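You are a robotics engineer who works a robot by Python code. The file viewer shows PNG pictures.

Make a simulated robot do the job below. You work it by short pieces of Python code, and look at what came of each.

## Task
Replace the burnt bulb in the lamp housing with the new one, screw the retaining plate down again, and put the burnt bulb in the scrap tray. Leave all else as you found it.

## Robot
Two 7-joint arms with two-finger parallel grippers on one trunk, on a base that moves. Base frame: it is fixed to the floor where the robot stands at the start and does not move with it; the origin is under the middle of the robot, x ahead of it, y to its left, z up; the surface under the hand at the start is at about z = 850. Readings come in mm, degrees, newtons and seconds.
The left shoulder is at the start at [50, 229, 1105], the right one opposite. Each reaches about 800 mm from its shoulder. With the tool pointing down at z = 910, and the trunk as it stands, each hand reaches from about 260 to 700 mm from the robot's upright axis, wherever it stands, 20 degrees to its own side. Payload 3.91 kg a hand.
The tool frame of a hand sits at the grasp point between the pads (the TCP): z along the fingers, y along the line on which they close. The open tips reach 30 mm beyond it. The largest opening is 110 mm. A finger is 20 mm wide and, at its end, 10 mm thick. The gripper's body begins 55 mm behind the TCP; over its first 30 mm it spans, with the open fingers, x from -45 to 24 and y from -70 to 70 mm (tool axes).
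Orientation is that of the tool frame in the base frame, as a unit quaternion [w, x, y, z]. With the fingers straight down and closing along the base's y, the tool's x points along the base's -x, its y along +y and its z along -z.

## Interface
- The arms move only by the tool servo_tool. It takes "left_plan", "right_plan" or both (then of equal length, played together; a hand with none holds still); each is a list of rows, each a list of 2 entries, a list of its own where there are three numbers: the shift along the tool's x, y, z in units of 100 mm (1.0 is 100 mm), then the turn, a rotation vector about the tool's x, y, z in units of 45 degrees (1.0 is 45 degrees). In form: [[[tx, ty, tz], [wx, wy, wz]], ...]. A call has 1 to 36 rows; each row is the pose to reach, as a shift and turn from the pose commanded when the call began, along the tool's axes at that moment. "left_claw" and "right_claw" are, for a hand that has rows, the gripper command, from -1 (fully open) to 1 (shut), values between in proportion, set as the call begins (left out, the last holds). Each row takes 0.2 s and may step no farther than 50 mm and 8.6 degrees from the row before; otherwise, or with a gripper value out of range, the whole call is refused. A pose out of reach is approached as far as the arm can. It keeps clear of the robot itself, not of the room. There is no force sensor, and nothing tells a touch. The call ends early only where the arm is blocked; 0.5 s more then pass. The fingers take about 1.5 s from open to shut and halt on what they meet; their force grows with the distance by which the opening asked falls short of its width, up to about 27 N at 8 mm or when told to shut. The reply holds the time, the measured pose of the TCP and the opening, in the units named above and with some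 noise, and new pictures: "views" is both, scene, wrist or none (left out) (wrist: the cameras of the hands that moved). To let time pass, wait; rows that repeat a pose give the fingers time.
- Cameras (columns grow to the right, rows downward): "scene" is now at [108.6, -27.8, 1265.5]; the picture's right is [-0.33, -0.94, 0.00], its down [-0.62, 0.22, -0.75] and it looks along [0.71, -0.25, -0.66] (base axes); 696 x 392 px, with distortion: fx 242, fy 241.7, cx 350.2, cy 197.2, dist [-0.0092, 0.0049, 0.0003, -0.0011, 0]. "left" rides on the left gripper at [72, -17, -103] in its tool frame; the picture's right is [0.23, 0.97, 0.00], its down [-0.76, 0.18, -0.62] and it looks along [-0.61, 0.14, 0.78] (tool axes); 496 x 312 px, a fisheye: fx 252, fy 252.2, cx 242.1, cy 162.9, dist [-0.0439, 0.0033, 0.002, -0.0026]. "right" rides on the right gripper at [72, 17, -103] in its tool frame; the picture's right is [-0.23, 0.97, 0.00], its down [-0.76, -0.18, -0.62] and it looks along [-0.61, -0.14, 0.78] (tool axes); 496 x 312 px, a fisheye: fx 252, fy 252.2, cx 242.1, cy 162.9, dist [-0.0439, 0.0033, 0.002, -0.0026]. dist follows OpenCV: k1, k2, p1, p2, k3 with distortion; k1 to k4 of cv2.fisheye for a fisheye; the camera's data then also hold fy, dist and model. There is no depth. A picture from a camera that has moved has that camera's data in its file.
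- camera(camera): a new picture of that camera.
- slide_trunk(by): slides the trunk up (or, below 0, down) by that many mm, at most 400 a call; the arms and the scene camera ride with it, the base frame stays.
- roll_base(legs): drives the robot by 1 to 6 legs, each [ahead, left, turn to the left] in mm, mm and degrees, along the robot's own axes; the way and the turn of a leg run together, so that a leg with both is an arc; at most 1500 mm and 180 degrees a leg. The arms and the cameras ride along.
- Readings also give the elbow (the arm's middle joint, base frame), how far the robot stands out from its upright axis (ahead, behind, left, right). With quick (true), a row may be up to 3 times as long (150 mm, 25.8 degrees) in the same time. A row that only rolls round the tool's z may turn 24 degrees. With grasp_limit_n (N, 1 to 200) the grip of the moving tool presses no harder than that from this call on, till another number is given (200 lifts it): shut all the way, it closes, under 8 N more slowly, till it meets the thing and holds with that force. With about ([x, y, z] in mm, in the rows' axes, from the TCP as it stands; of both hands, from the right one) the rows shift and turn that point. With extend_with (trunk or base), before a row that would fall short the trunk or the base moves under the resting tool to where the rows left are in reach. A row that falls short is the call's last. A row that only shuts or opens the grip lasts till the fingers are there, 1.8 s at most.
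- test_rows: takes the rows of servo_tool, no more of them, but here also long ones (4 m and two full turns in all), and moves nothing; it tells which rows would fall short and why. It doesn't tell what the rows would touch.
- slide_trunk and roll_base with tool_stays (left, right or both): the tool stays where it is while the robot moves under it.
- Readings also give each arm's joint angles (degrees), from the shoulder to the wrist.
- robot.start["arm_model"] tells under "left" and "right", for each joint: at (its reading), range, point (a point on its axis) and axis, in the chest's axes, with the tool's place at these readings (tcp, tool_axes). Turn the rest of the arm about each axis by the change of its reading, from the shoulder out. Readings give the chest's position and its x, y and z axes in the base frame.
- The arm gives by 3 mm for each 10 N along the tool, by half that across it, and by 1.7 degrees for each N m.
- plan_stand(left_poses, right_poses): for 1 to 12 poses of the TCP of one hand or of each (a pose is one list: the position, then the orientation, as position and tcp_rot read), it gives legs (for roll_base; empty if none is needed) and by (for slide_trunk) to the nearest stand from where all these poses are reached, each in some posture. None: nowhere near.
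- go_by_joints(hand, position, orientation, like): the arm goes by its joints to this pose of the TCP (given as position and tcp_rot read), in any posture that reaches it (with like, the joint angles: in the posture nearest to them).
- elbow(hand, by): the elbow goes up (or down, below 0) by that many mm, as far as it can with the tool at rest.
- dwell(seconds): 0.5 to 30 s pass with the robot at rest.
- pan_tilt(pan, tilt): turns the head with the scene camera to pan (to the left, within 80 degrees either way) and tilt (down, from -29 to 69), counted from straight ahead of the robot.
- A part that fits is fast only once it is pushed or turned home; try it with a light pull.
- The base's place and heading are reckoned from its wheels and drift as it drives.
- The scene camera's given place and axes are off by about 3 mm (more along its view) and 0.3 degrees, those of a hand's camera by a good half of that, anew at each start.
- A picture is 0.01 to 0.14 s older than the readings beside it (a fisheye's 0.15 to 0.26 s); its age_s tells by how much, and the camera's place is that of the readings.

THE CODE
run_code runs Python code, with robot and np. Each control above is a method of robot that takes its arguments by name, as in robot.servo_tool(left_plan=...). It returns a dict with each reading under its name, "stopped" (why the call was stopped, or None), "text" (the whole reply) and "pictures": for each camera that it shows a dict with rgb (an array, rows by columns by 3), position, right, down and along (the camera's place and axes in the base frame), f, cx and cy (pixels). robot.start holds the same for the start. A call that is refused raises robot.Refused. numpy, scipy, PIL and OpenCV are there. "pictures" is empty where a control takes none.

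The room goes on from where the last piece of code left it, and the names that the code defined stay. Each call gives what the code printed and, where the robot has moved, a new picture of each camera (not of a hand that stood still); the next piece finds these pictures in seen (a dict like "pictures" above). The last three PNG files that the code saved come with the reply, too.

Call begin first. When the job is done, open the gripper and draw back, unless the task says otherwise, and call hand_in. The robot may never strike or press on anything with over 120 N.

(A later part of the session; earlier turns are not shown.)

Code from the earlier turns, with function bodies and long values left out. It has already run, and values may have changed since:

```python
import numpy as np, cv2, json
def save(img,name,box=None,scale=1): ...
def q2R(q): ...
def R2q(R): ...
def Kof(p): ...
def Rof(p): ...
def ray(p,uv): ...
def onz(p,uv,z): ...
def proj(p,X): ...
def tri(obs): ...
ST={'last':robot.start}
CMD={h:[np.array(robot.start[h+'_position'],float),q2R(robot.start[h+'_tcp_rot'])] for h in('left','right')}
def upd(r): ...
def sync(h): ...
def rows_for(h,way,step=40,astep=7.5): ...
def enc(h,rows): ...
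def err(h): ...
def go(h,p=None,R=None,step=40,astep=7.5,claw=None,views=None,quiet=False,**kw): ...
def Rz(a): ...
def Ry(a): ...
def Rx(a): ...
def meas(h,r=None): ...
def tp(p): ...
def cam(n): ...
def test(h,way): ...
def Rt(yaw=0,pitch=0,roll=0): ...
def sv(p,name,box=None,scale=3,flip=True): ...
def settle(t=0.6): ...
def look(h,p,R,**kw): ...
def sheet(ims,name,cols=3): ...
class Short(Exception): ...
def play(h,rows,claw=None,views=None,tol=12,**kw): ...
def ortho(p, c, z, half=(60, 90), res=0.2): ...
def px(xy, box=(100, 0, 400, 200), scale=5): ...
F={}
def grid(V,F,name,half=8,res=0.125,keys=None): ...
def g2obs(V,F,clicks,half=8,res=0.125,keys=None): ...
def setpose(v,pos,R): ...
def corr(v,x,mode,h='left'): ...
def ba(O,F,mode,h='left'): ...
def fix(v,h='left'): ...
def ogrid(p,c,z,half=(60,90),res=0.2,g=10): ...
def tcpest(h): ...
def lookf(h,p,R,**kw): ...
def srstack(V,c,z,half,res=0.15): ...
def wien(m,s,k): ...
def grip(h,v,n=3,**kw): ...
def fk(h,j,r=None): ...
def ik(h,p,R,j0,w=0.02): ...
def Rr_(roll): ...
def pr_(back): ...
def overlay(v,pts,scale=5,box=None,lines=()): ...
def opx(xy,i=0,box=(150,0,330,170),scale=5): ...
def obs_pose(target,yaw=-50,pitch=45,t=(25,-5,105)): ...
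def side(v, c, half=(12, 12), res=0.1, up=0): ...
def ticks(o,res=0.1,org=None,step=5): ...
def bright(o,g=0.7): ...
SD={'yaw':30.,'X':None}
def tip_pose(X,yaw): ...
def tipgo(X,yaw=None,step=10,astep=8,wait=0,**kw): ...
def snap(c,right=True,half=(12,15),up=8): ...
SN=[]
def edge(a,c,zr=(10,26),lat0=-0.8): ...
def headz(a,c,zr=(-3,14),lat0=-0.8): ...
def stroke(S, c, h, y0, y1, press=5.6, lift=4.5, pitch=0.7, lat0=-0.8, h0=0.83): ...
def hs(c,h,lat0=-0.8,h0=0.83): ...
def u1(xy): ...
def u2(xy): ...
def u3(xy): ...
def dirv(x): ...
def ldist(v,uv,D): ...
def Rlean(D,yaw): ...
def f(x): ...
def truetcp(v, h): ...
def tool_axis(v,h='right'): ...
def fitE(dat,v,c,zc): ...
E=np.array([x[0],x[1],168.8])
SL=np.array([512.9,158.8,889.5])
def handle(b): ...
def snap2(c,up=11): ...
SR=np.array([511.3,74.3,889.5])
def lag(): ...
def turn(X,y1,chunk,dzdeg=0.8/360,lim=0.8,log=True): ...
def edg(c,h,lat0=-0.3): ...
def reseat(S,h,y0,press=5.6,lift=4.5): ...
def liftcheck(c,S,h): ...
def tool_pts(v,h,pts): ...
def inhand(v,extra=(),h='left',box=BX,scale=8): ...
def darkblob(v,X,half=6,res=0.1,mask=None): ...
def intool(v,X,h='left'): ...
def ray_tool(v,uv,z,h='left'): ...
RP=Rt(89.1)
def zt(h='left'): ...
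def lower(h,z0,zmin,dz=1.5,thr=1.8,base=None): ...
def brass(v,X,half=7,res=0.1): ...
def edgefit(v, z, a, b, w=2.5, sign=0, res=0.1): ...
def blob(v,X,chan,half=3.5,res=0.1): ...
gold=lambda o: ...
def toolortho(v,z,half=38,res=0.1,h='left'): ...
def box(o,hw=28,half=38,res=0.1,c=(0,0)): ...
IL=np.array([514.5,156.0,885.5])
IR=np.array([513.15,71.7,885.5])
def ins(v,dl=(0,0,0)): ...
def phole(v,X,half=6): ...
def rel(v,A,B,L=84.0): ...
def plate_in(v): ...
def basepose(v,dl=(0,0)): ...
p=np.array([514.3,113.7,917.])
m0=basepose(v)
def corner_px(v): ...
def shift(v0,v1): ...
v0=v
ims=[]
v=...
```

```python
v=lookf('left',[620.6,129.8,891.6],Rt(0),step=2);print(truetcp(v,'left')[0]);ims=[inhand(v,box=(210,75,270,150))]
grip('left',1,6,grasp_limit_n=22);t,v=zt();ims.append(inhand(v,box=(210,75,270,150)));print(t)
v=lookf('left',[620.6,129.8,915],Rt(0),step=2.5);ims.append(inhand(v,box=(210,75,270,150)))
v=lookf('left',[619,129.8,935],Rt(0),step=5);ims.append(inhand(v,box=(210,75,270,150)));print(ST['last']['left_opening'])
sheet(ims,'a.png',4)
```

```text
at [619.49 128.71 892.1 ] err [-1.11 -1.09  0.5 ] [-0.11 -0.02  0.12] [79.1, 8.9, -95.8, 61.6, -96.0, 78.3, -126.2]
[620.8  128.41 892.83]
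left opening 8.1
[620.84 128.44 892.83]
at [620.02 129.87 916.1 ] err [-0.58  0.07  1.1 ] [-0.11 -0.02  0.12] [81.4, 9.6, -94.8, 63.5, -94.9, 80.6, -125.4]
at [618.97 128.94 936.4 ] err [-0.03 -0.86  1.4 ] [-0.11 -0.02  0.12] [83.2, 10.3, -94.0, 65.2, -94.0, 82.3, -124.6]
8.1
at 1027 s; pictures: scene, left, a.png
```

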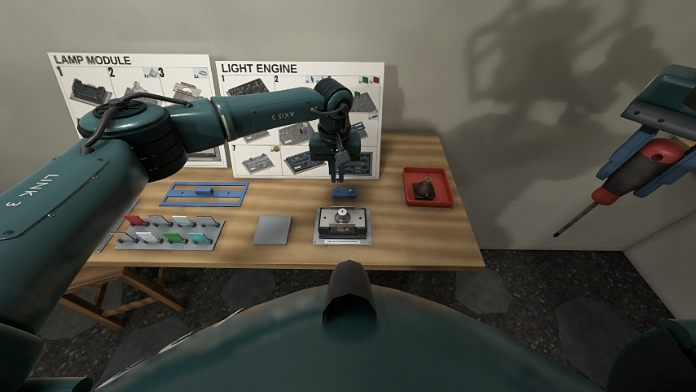

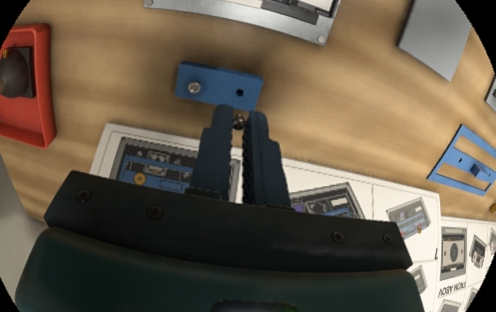

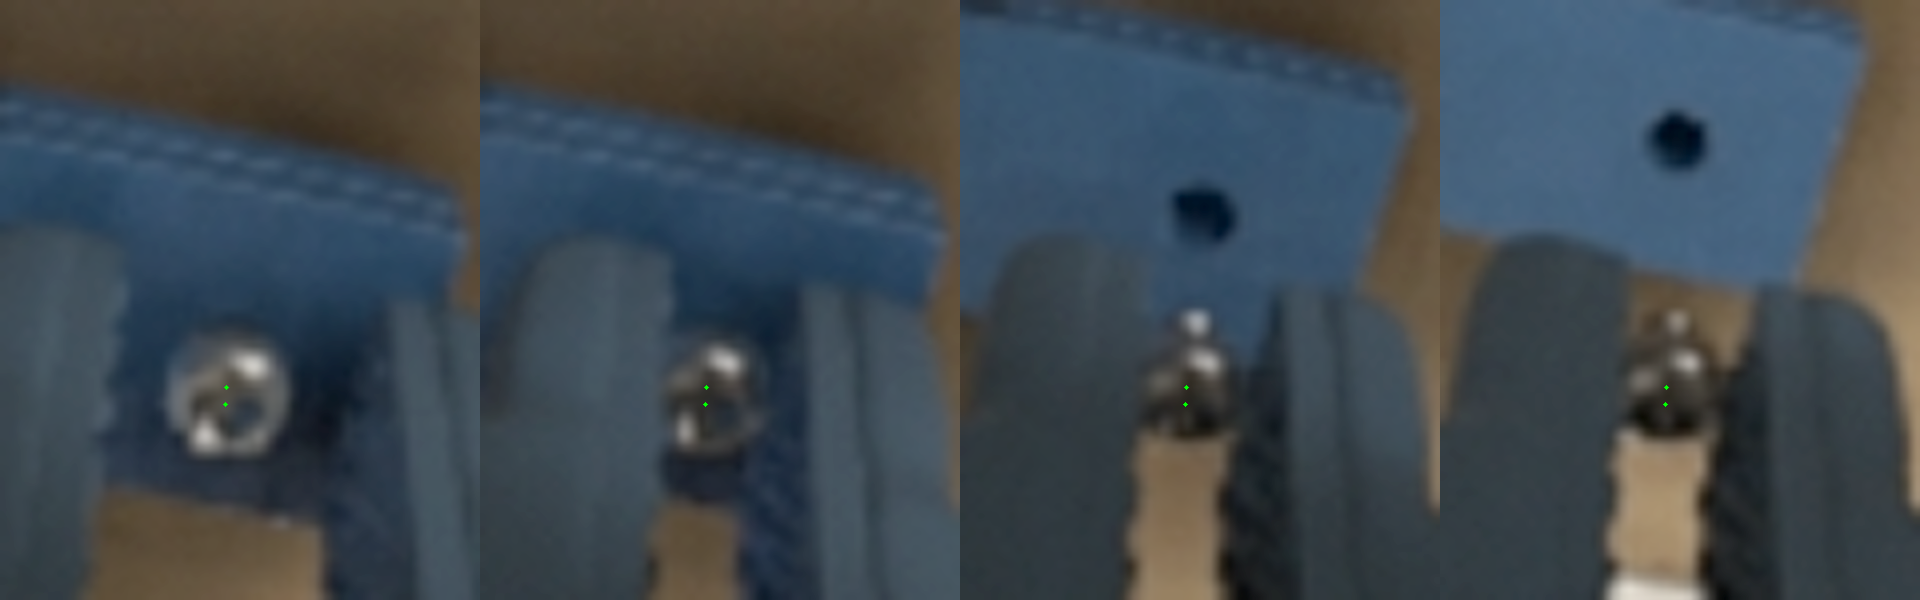

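```python
go('left',[560,156,965],Rt(0),step=15,quiet=True)
for yaw in(90,180,255): go('left',[514,156,960],Rt(yaw),quiet=True)
def bore(v,X,half=4.5):
    # centre of the plate hole's dark bore
    o=ortho(v,X,X[2],(half,half),0.1).astype(float);g=o.mean(2);m=(g<0.5*(np.percentile(g,70)+g.min())).astype(np.uint8)
    n,lab,st,ce=cv2.connectedComponentsWithStats(m);i=1+np.argmin(np.linalg.norm(ce[1:]-half/0.1,axis=1)-0.02*st[1:,4])
    return X+np.array([half-ce[i][1]*0.1,half-ce[i][0]*0.1,0]),round(float(2*np.sqrt(st[i,4]/np.pi)*0.1),1)
ims=[]
for z in(960,945,936):
    v=lookf('left',[514,156,z],Rt(255),step=6);b=bore(v,IL);print(truetcp(v,'left')[0],b,intool(v,b[0]));ims.append(inhand(v,[b[0]],box=(210,65,270,150)))
sheet(ims,'a.png',3)
```

```text
at [513.89 154.73 960.5 ] err [-0.11 -1.27  0.5 ] [ 0.   -0.    0.07] [80.3, 24.7, -87.6, 99.1, -98.9, 89.8, 149.1]
[513.63 153.95 961.76] (array([514.15, 155.22, 885.5 ]), 5.8) [ 1.3   0.22 76.26]
at [513.29 155.79 946.  ] err [-0.71 -0.21  1.  ] [ 0.   -0.    0.07] [78.9, 24.8, -88.5, 98.7, -100.4, 88.4, 148.9]
[513.42 155.16 946.66] (array([514.37, 155.38, 885.5 ]), 5.6) [ 0.45  0.92 61.16]
at [512.35 155.44 937.  ] err [-1.65 -0.56  1.  ] [ 0.   -0.    0.02] [78.1, 24.6, -89.0, 98.3, -101.3, 87.6, 148.7]
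[512.35 155.27 937.48] (array([513.09, 155.85, 885.5 ]), 5.5) [ 0.66  0.65 51.98]
at 1040 s; pictures: scene, left, a.png
```

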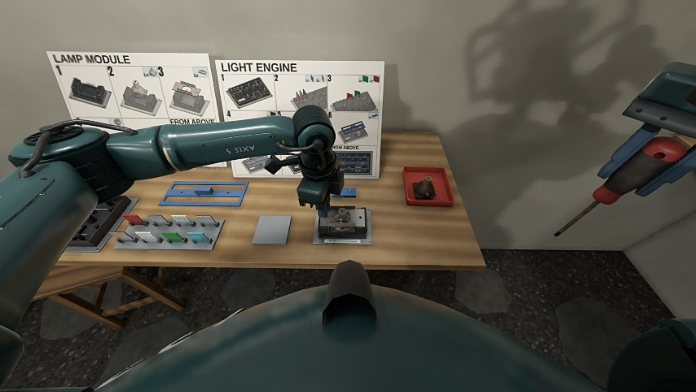

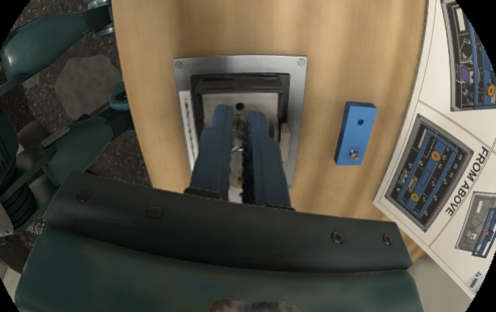

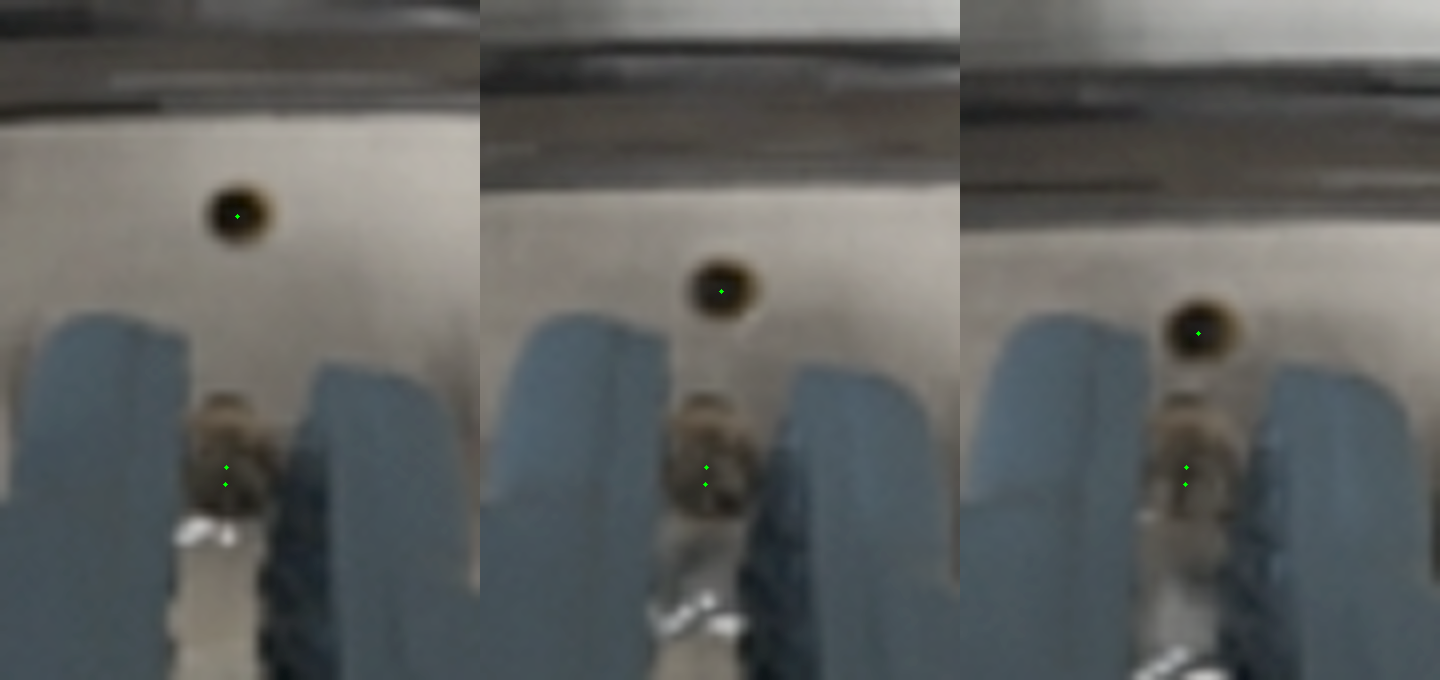

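```python
R=Rt(255);p=np.array([514,156,936.])+R@[0,0.45,0];ims=[]
for z in(929,926,924,922.5,921,919.8):
    p[2]=z;go('left',p.copy(),R,step=2,quiet=True);t,v=zt();print(z,t,meas('left')[0]);ims.append(inhand(v,box=(210,65,270,150),scale=5))
    if t[2]-z>3: print('stopped');break
sheet(ims,'a.png',6)
```

```text
929 [513.39 154.39 930.43] [513.71 154.66 929.6 ]
926 [512.95 155.27 928.45] [513.24 155.34 926.4 ]
924 [513.88 155.37 926.76] [513.29 155.79 926.  ]
922.5 [514.01 155.56 924.  ] [514.58 156.05 923.8 ]
921 [513.84 155.5  922.73] [514.05 155.75 921.3 ]
919.8 [513.58 155.5  921.55] [513.99 156.48 920.3 ]
at 1047 s; pictures: scene, left, a.png
```

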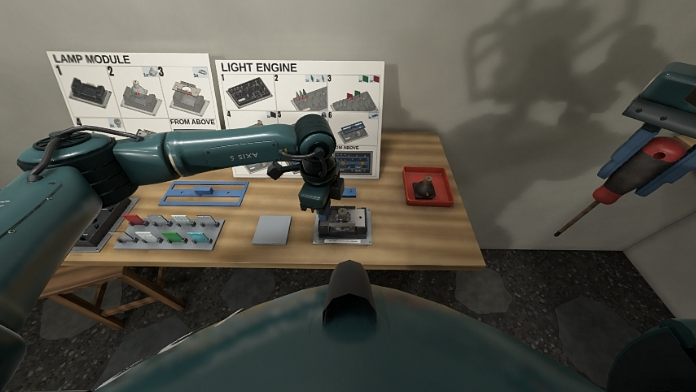

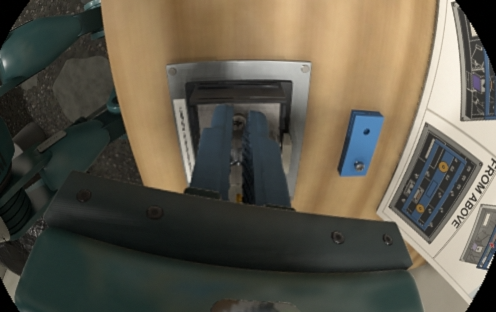

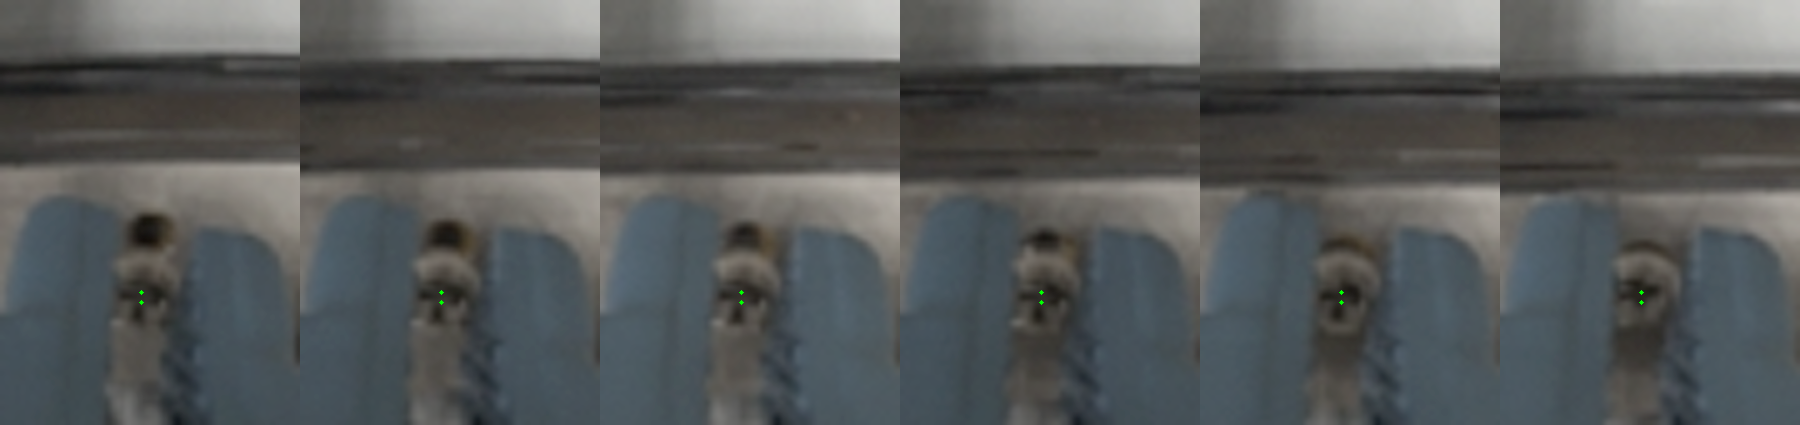

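```python
def fturn(X,y0,y1,Es,chunk=45,dzdeg=0.8/360):
    y=y0;L=[]
    while abs(y-y1)>1e-6:
        yn=y+np.sign(y1-y)*min(chunk,abs(y1-y));n=int(np.ceil(abs(yn-y)/7.5));rows=[]
        for i in range(1,n+1):
            yy=y+(yn-y)*i/n;R=Rt(yy);rows.append((X+[0,0,dzdeg*(yy-y0)]-R@Es,R))
        play('left',rows);y=yn;t,v=zt();e=err('left');L.append(inhand(v,box=(215,100,265,150),scale=5));print(y,t,e[1],ST['last']['left_opening'])
        if abs(e[1][2])>0.8: print('RESIST');break
    return y,L
p[2]=918.6;go('left',p.copy(),R,step=2,quiet=True);print(zt()[0])
Es=np.array([0.5,0,0]);XS=p+R@Es
y,L=fturn(XS,255,-55,Es);sheet(L,'a.png',7);print(ST['last']['left_joint angles'])
```

```text
[513.53 155.41 921.54]
210 [513.85 155.67 921.12] [ 0.1   0.05 -0.08] 8.1
165 [513.9  156.24 921.15] [ 0.13 -0.22 -0.13] 8.1
120 [514.75 156.23 921.96] [ 0.25  0.03 -0.11] 8.1
75 [514.1  156.53 922.11] [-0.15 -0.17 -0.19] 8.1
30 [514.24 156.02 921.64] [ 0.15 -0.05 -0.2 ] 8.0
-15 [514.14 156.2  921.24] [ 0.    0.   -0.49] 8.0
-55 [514.5  155.71 921.48] [ 0.11 -0.03 -0.38] 8.0
[86.6, 23.3, -103.0, 97.2, -95.0, 76.3, -160.6]
at 1062 s; pictures: scene, left, a.png
```

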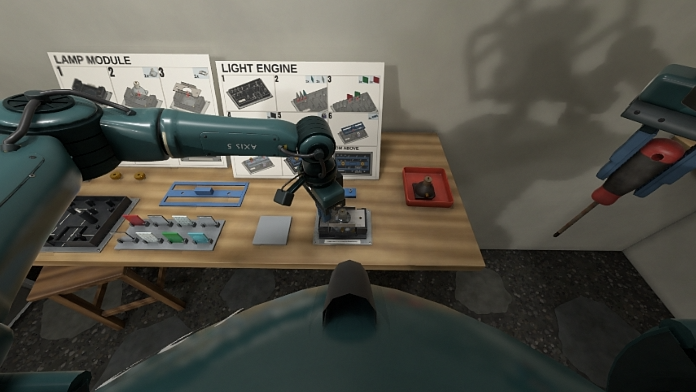

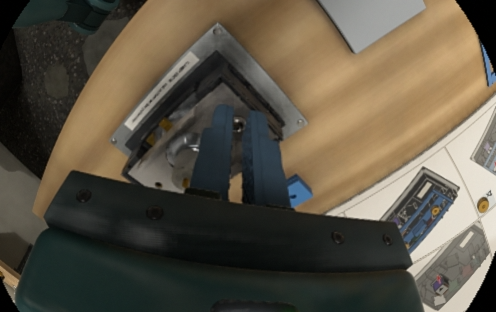

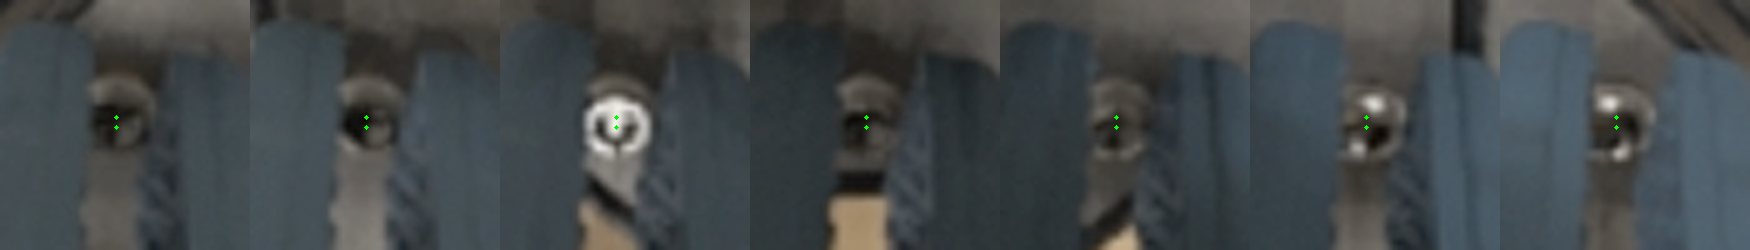

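```python
p=CMD['left'][0].copy();ims=[]
for z in(920,921.5,923):
    p[2]=z;go('left',p.copy(),step=2,quiet=True);t,v=zt();print(z,t,meas('left')[0],ST['last']['left_opening']);ims.append(inhand(v,scale=5))
p[2]=920.2;go('left',p.copy(),step=2,quiet=True);sheet(ims,'a.png',3)
```

```text
920 [514.52 155.73 921.49] [513.96 156.57 920.9 ] 8.0
921.5 [514.51 155.76 921.5 ] [513.96 156.57 920.9 ] 8.0
923 [514.58 155.75 921.53] [514.05 156.61 921.  ] 8.0
at 1065 s; pictures: scene, a.png
```

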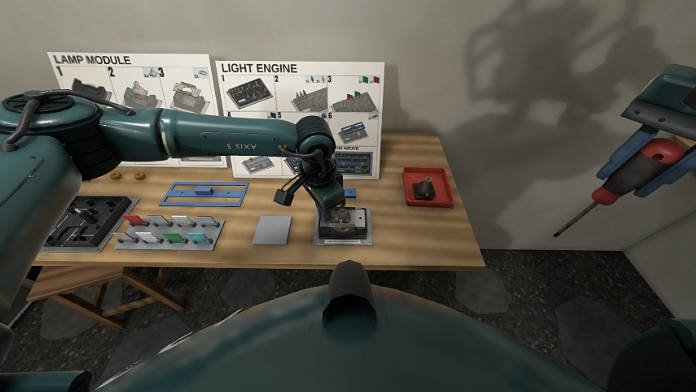

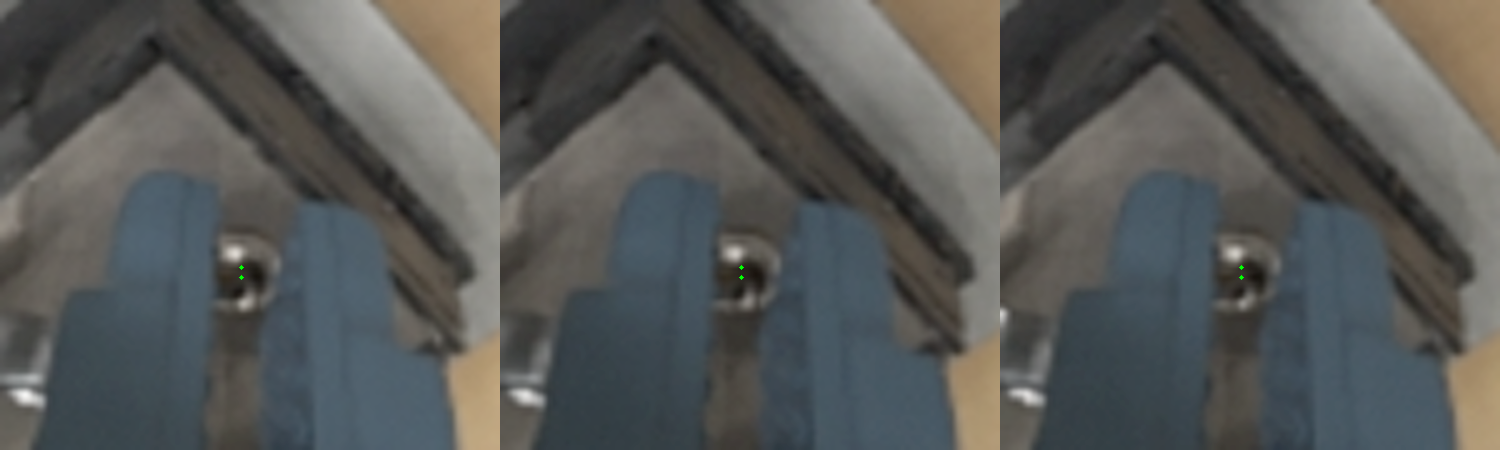

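```python
grip('left',0.68,4)
p[2]=950;go('left',p.copy(),step=6,quiet=True)
go('left',[570,120,960],Rt(0),step=15,quiet=True)
go('left',[620.3,95.6,940],Rt(0),step=15,quiet=True)
ims=[]
for z in(900,891.6):
    v=lookf('left',[620.3,95.6,z],Rt(0),step=5);ims.append(inhand(v,box=(210,75,270,150)));print(truetcp(v,'left')[0])
sheet(ims,'a.png',2)
```

```text
left opening 17.9
at [618.6   95.52 902.5 ] err [-1.7  -0.08  2.5 ] [ 0.07  0.25 -0.11] [82.0, 2.5, -100.5, 56.3, -90.7, 76.7, -125.7]
[619.44  94.95 902.78]
at [619.08  96.23 893.3 ] err [-1.22  0.63  1.7 ] [ 0.07  0.25 -0.11] [81.2, 2.2, -100.8, 55.5, -91.0, 76.0, -126.1]
[619.8   95.59 893.84]
at 1075 s; pictures: scene, left, a.png
```

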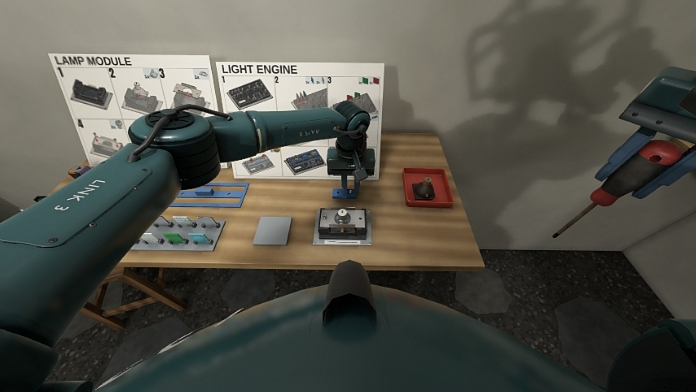

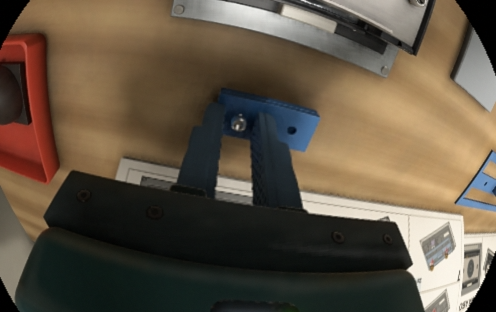

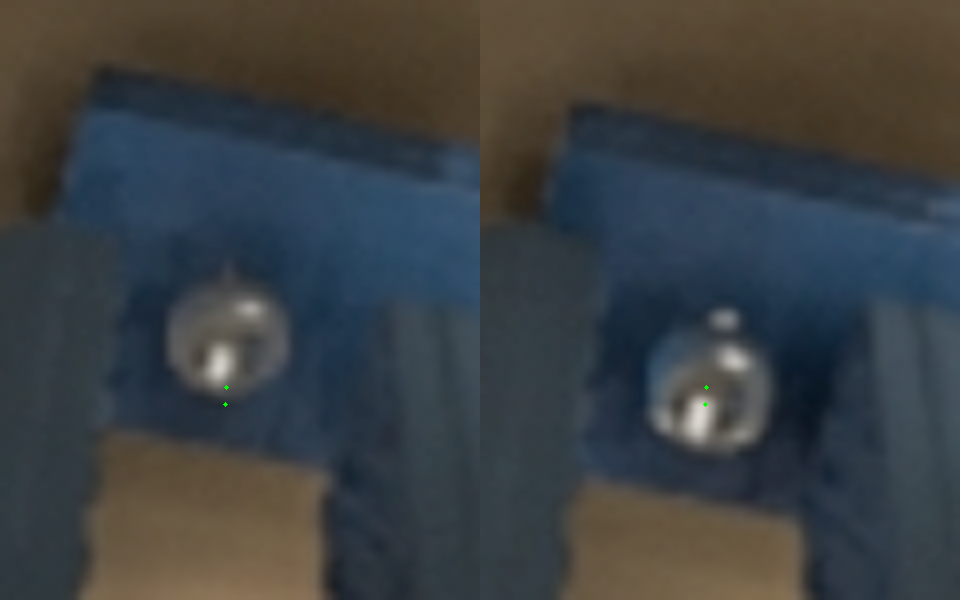

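```python
go('left',[620.3,95.8,891.2],Rt(0),step=2,quiet=True)
grip('left',1,6);t,v=zt();ims=[inhand(v,box=(210,65,270,150),scale=6)];print(t)
v=lookf('left',[620.3,95.8,915],Rt(0),step=2.5);ims.append(inhand(v,box=(210,65,270,150),scale=6))
go('left',[560,85,965],Rt(0),step=15,quiet=True)
for yaw in(90,180,255): go('left',[513,72,960],Rt(yaw),quiet=True)
for z in(960,945,936):
    v=lookf('left',[513,72,z],Rt(255),step=6);b=bore(v,IR);print(truetcp(v,'left')[0],b,intool(v,b[0]));ims.append(inhand(v,[b[0]],box=(210,65,270,150),scale=6))
sheet(ims,'a.png',5)
```

```text
left opening 7.9
[620.28  94.94 892.76]
at [618.79  96.44 915.3 ] err [-1.51  0.64  0.3 ] [ 0.07  0.25 -0.11] [83.4, 3.0, -99.8, 57.2, -90.1, 78.0, -125.5]
at [511.75  72.42 959.4 ] err [-1.25  0.42 -0.6 ] [ 0.01 -0.16 -0.19] [90.4, 9.3, -100.7, 88.5, -89.4, 79.3, 153.9]
[511.21  71.75 961.25] (array([512.31,  72.37, 885.5 ]), 5.4) [ 0.77  0.82 75.75]
at [511.33  72.69 945.9 ] err [-1.67  0.69  0.9 ] [ 0.01 -0.16 -0.19] [89.0, 9.0, -101.7, 88.0, -90.6, 78.1, 153.8]
[511.26  71.69 946.56] (array([512.64,  72.27, 885.5 ]), 5.4) [ 0.79  1.1  61.06]
at [512.92  71.58 937.2 ] err [-0.08 -0.42  1.2 ] [ 0.01 -0.16 -0.19] [88.2, 8.8, -102.2, 87.5, -91.3, 77.4, 153.7]
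[512.03  70.4  937.64] (array([512.73,  71.14, 885.5 ]), 5.5) [ 0.78  0.45 52.14]
at 1094 s; pictures: scene, left, a.png
```

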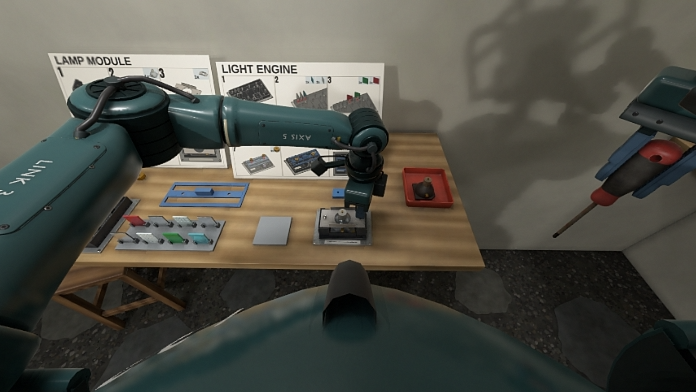

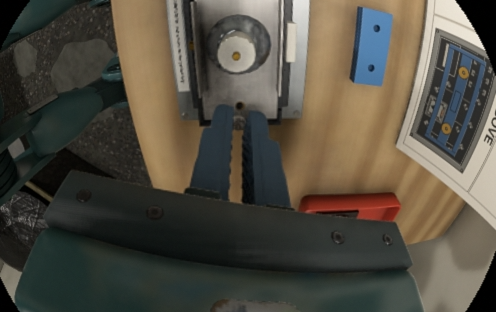

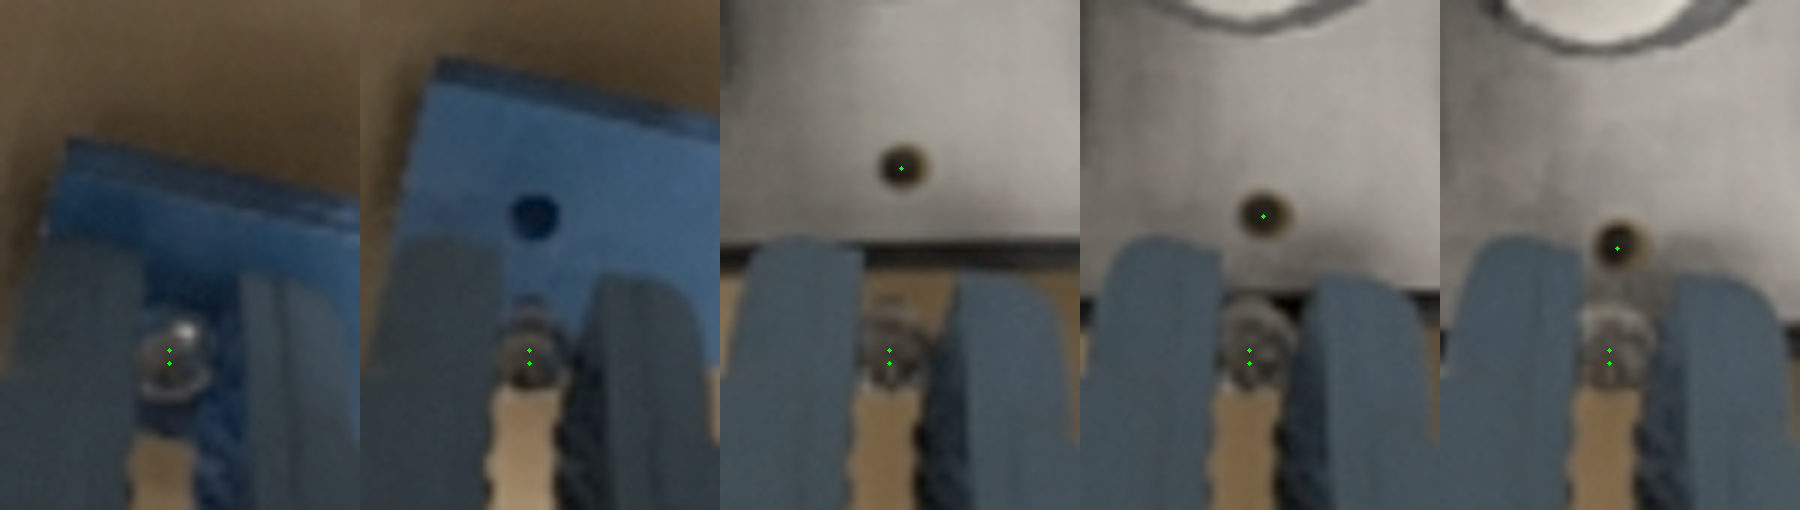

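```python
R=Rt(255);p=np.array([513,72,936.])+R@[0.1,0.45,0];ims=[]
for z in(929,926,924,922.5,921,919.8,918.6):
    p[2]=z;go('left',p.copy(),R,step=2,quiet=True);t,v=zt();print(z,t,meas('left')[0]);ims.append(inhand(v,box=(210,65,270,150),scale=4.5))
    if t[2]-z>3.3: print('stopped');break
sheet(ims,'a.png',7)
```

```text
929 [512.48  70.82 931.88] [512.34  70.83 930.5 ]
926 [511.82  70.44 927.6 ] [512.44  70.87 926.6 ]
924 [511.69  71.78 925.91] [511.69  72.3  924.4 ]
922.5 [512.21  70.96 923.01] [512.33  71.15 921.8 ]
921 [512.96  70.67 921.67] [513.19  71.14 920.9 ]
919.8 [512.96  70.7  921.7 ] [513.19  71.14 920.9 ]
918.6 [512.87  70.7  921.66] [513.06  71.2  920.9 ]
at 1101 s; pictures: scene, left, a.png
```

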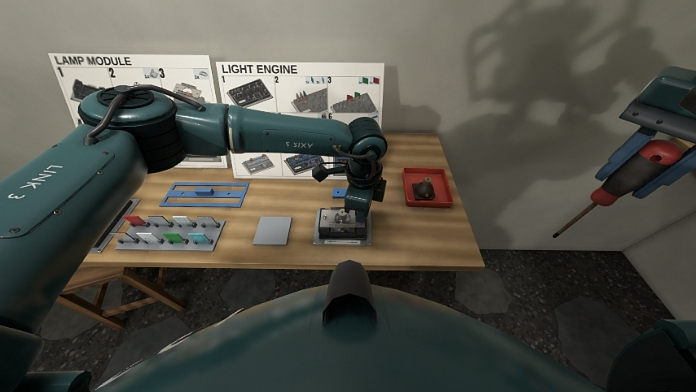

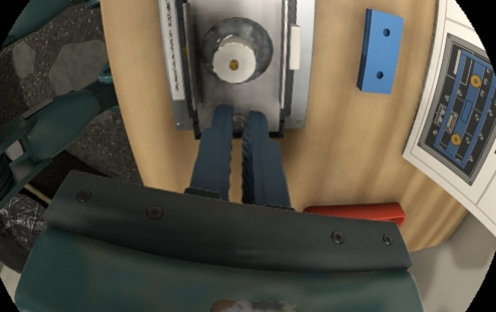

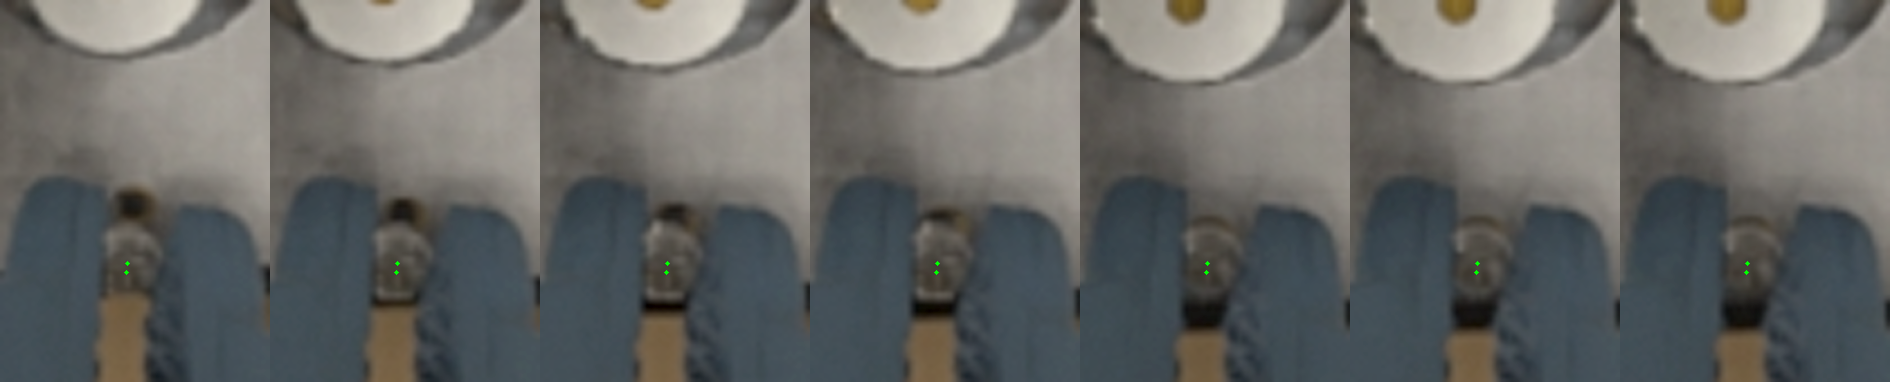

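```python
p[2]=919.0;go('left',p.copy(),R,step=2,quiet=True)
Es=np.array([0.3,0,0]);XS=p+R@Es
y,L=fturn(XS,255,-55,Es);sheet(L,'a.png',7);print(ST['last']['left_joint angles'])
p=CMD['left'][0].copy()
for z in(920,921.5,923):
    p[2]=z;go('left',p.copy(),step=2,quiet=True);t,v=zt();print(z,t,meas('left')[0],ST['last']['left_opening'])
p[2]=920.2;go('left',p.copy(),step=2,quiet=True);
```

```text
210 [512.7   71.37 921.41] [0.   0.   0.04] 7.9
165 [512.19  71.96 921.5 ] [ 0.22  0.13 -0.13] 7.9
120 [512.67  72.45 920.92] [ 0.11 -0.04  0.06] 8.0
75 [513.44  73.02 920.74] [ 0.26 -0.39 -0.24] 8.0
30 [513.65  71.77 921.3 ] [ 0.3  -0.11 -0.42] 8.0
-15 [513.25  71.26 921.06] [ 0.23 -0.1  -0.24] 8.0
-55 [513.16  70.65 920.34] [-0.07 -0.22 -0.22] 8.0
[87.3, 8.3, -104.3, 86.4, -92.0, 75.0, -156.6]
920 [513.67  71.09 920.46] [513.18  71.46 919.3 ] 8.0
921.5 [513.65  71.08 920.52] [513.18  71.46 919.3 ] 8.0
923 [513.67  71.1  920.56] [513.18  71.46 919.4 ] 8.0
at 1119 s; pictures: scene, left, a.png
```

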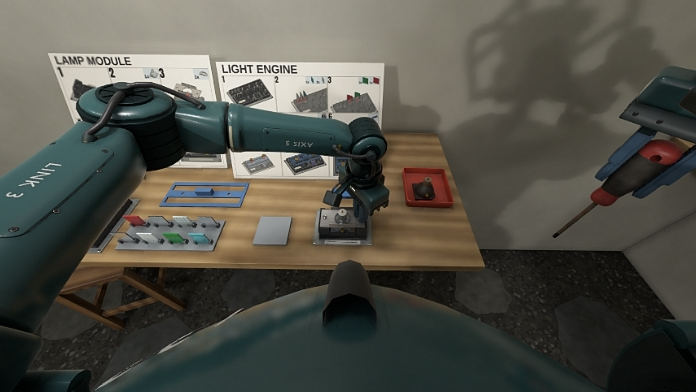

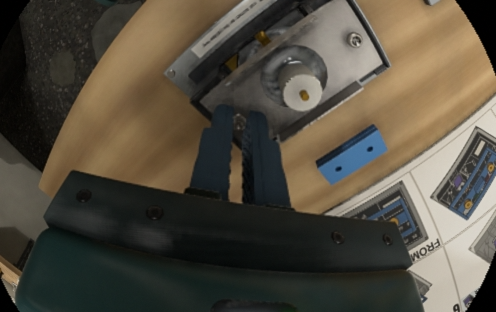

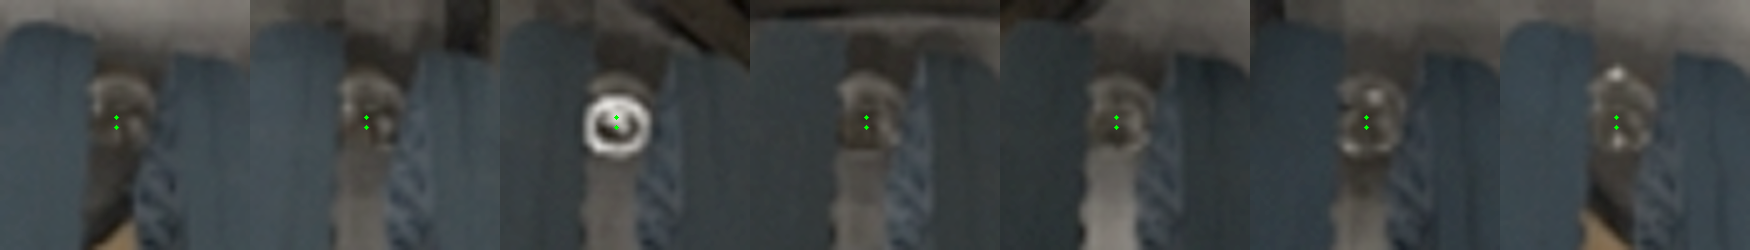

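```python
import inspect
grip('left',0.68,4)
p=CMD['left'][0].copy()
go('left',[p[0],p[1],950],step=10)
go('left',[p[0],p[1],985],claw=-1)
go('left',[460,250,1020],Rt(-42,38))
print(obs_pose(IR+[0,0,3],t=(25,-5,112)), obs_pose(IL+[0,0,3]))
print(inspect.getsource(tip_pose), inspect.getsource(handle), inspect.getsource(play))
```

```text
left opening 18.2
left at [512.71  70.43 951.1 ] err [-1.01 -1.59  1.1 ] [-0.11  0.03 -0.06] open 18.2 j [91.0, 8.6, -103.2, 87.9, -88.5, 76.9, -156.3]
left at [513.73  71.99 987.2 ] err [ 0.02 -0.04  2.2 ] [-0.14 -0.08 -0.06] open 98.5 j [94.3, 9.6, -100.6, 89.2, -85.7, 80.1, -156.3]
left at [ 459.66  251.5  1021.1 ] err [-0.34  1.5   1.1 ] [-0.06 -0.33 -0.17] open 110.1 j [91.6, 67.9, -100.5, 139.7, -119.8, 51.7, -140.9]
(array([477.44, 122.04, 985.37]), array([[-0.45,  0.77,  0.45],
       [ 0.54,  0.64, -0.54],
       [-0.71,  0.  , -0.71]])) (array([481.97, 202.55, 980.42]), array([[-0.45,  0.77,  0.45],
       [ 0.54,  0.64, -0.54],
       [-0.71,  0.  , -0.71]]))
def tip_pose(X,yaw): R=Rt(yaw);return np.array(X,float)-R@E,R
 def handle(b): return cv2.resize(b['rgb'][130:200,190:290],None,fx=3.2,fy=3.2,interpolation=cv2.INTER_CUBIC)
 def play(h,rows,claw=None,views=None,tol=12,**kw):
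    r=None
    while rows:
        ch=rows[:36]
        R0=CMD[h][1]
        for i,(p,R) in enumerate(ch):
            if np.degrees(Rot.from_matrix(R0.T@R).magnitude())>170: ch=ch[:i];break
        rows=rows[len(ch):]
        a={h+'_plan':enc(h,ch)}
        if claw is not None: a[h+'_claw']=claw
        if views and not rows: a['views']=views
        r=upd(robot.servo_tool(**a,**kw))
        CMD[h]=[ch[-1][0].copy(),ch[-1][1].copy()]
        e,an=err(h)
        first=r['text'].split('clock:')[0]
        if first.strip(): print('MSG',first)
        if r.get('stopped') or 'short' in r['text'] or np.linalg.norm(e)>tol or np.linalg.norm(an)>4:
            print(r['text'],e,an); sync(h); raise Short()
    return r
at 1124 s; pictures: scene, left
```

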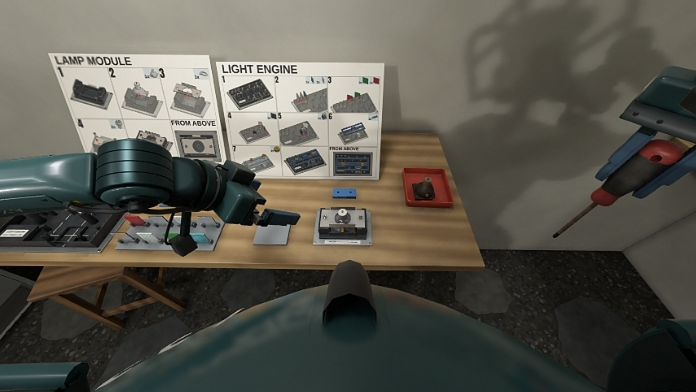

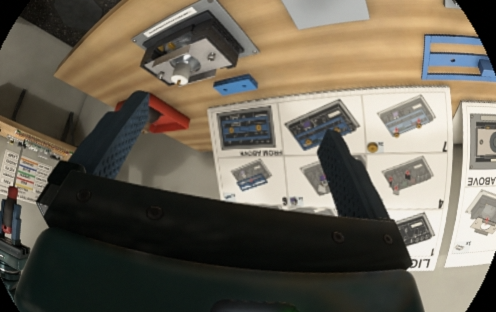

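```python
print(F['sL'],F['sR'],SL,SR,IL,IR)
cL=np.array([514.3,156.2,887.8]);cR=np.array([513.0,72.0,888.6])
p,R=obs_pose(cL);go('left',p,R)
settle(0.7)
a=fix(cam('left'))
o=ticks(bright(side(a,cL,(12,15),0.05,8)[0]),0.05,org=(240,460),step=2)
print(headz(a,cL))
sheet([o],'s1',1)
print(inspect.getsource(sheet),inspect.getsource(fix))
```

```text
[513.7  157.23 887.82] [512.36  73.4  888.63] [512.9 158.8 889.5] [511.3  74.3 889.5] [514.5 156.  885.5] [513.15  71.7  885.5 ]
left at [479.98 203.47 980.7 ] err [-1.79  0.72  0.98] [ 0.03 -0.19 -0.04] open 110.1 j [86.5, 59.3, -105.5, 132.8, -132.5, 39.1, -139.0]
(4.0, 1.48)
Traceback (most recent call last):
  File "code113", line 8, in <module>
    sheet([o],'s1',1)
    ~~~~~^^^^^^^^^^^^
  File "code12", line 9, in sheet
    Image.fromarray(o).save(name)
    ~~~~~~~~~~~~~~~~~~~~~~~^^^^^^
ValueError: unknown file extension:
at 1126 s; pictures: scene, left
```

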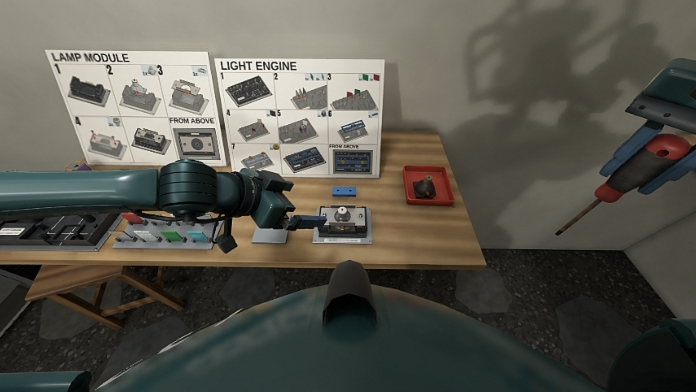

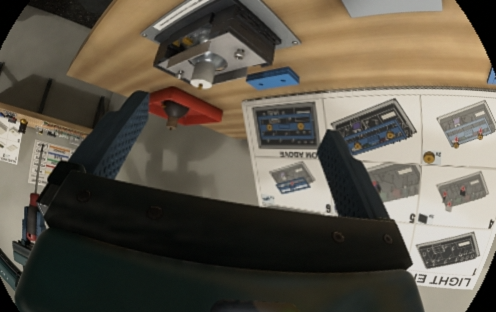

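```python
print('pre',headz(a,cL))
go('right',None,Rt(-50));SD['yaw']=-50
X0=CMD['right'][0]+CMD['right'][1]@E;print(X0)
tipgo([480,-60,975],-10,step=35)
tipgo([513,100,960],30,step=30)
tipgo([513,158,930],45,step=20)
print(err('right'),ST['last']['right_joint angles'])
tipgo([513.0,158,902],45,step=8)
o1=snap(cL)
sheet([o,o1],'s1.png',2)
```

```text
pre (4.0, 1.48)
right at [ 405.51 -268.17 1149.  ] err [-0.09 -0.29  0.79] [0.17 0.19 0.19] open 31.5 j [127.2, 82.1, -101.5, 119.7, -72.2, 109.4, -89.9]
[ 405.32 -266.15  979.41]
(array([ 0.86, -0.41, -0.  ]), array([-0.12,  0.19, -0.11])) [106.2, 3.3, -94.0, 79.9, -73.4, 90.0, -148.7]
at 1133 s; pictures: scene, right, s1.png
```

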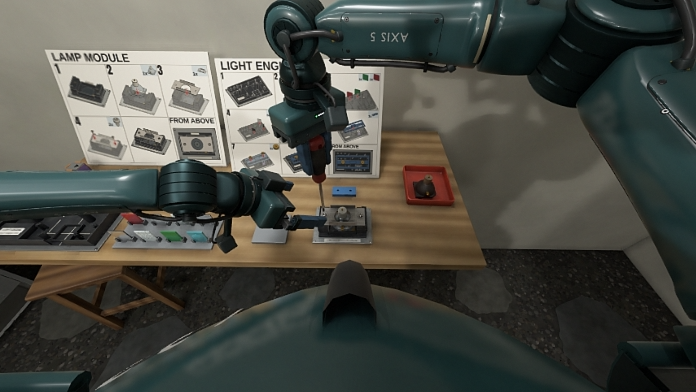

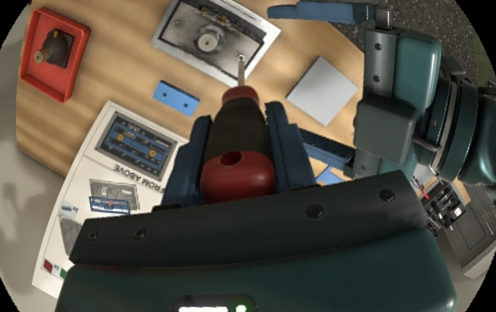

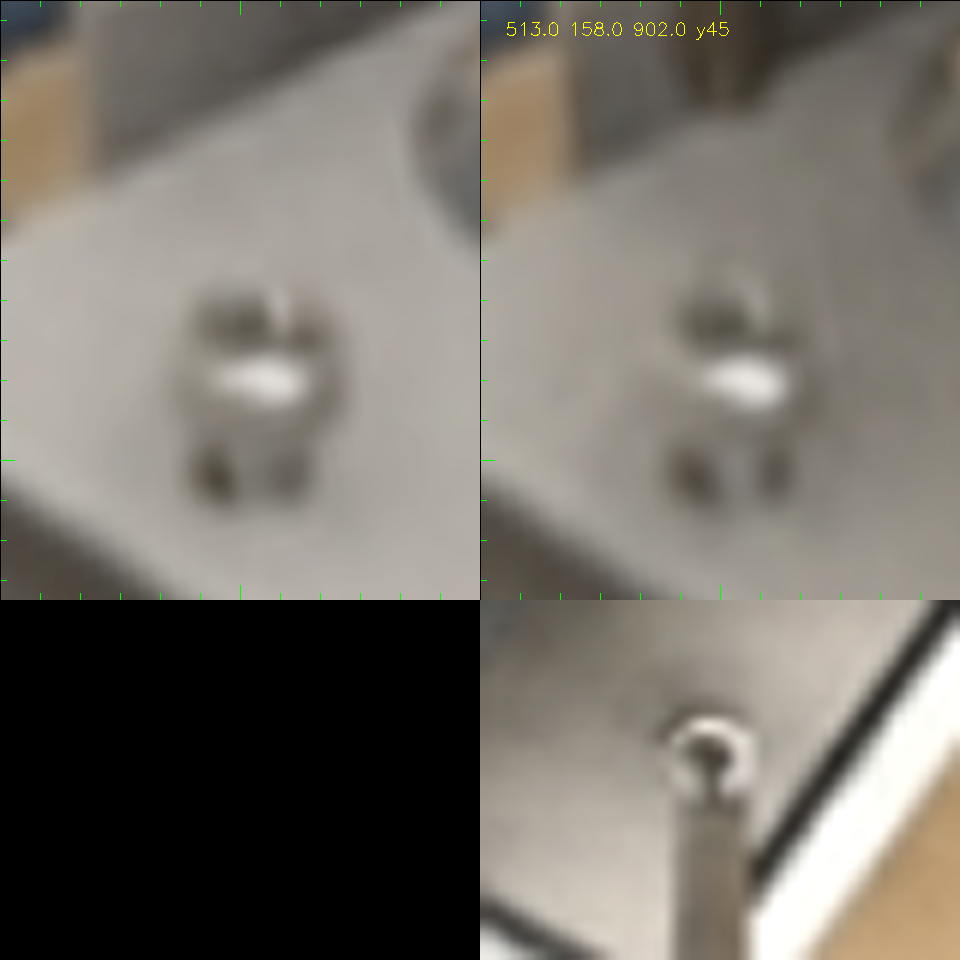

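```python
SL=np.array([512.25,157.5,889.5])
tipgo([SL[0],SL[1],896],45,step=4,wait=1)
o1=snap(cL);print(err('right'))
tipgo([SL[0],SL[1],896],-45,wait=1)
o2=snap(cL);print(err('right'))
sheet([o1,o2],'s1.png',2)
```

```text
(array([ 1.49, -0.17, -0.4 ]), array([-0.12,  0.19, -0.23]))
(array([ 0.53, -0.36, -0.5 ]), array([ 0.16,  0.2 , -0.1 ]))
at 1138 s; pictures: scene, right, s1.png
```

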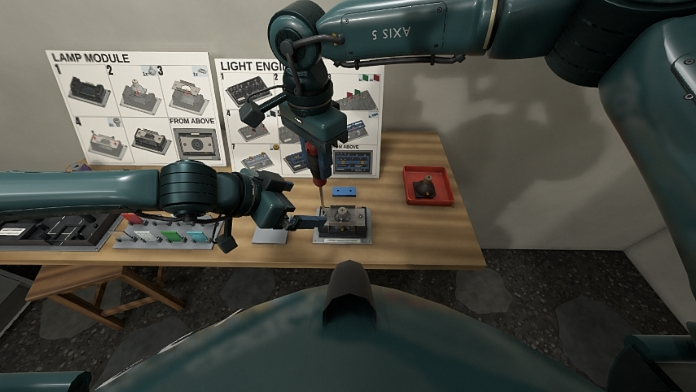

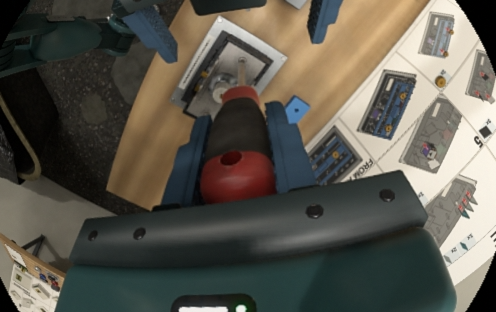

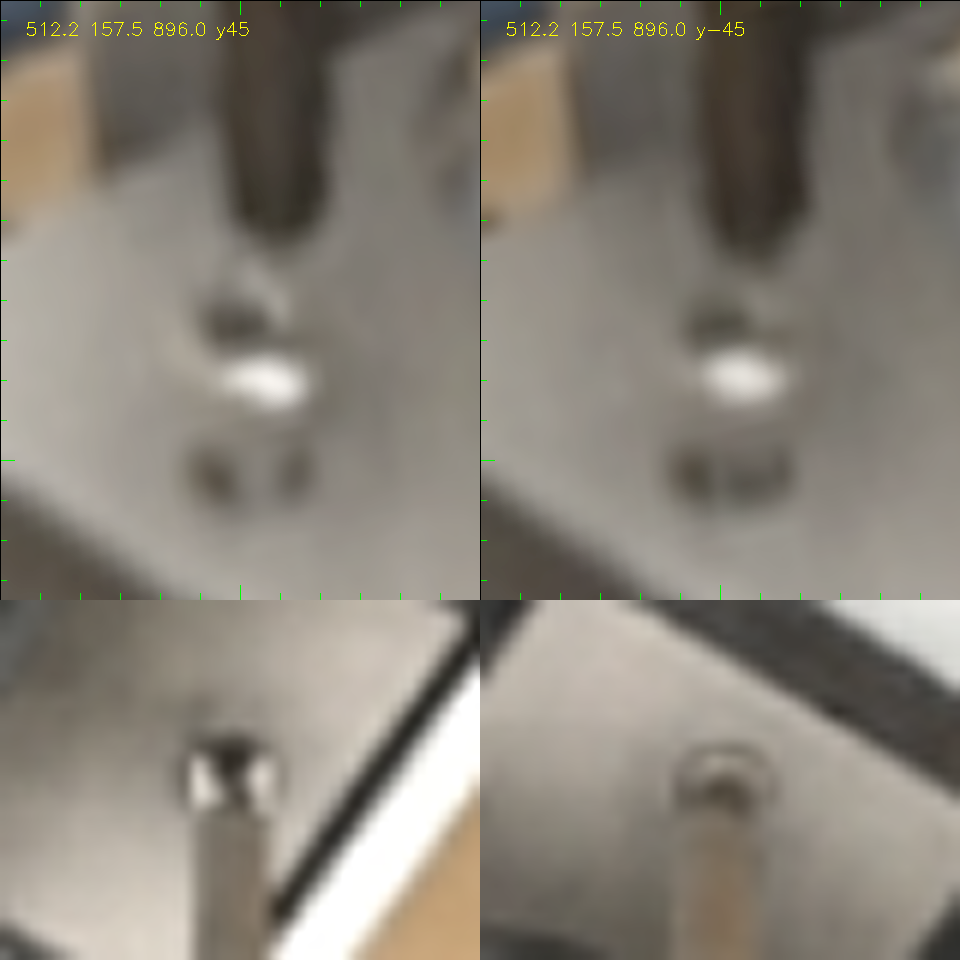

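```python
SL=np.array([512.75,158.0,889.5])
h=3.2
tipgo([SL[0],SL[1],896],45,wait=1)
o1=snap(cL,up=10)
tipgo(SL+[0,0,h-2],step=2,wait=1)
o2=snap(cL,up=10);print(err('right'),edg(cL,h,0.8))
tipgo(SL+[0,0,h-5.2],step=2,wait=1)
o3=snap(cL,up=10);print(err('right'),edg(cL,h,0.8),headz(SN[-1][0],cL),ST['last']['right_opening'])
sheet([o1,o2,o3],'s1.png',3)
```

```text
(array([ 0.85,  0.56, -0.5 ]), array([-0.19,  0.29, -0.36])) 19.38
(array([ 0.17, -0.76,  0.8 ]), array([-0.13, -0.22, -0.25])) 18.69 (4.82, 0.46) 31.5
at 1145 s; pictures: scene, right, s1.png
```

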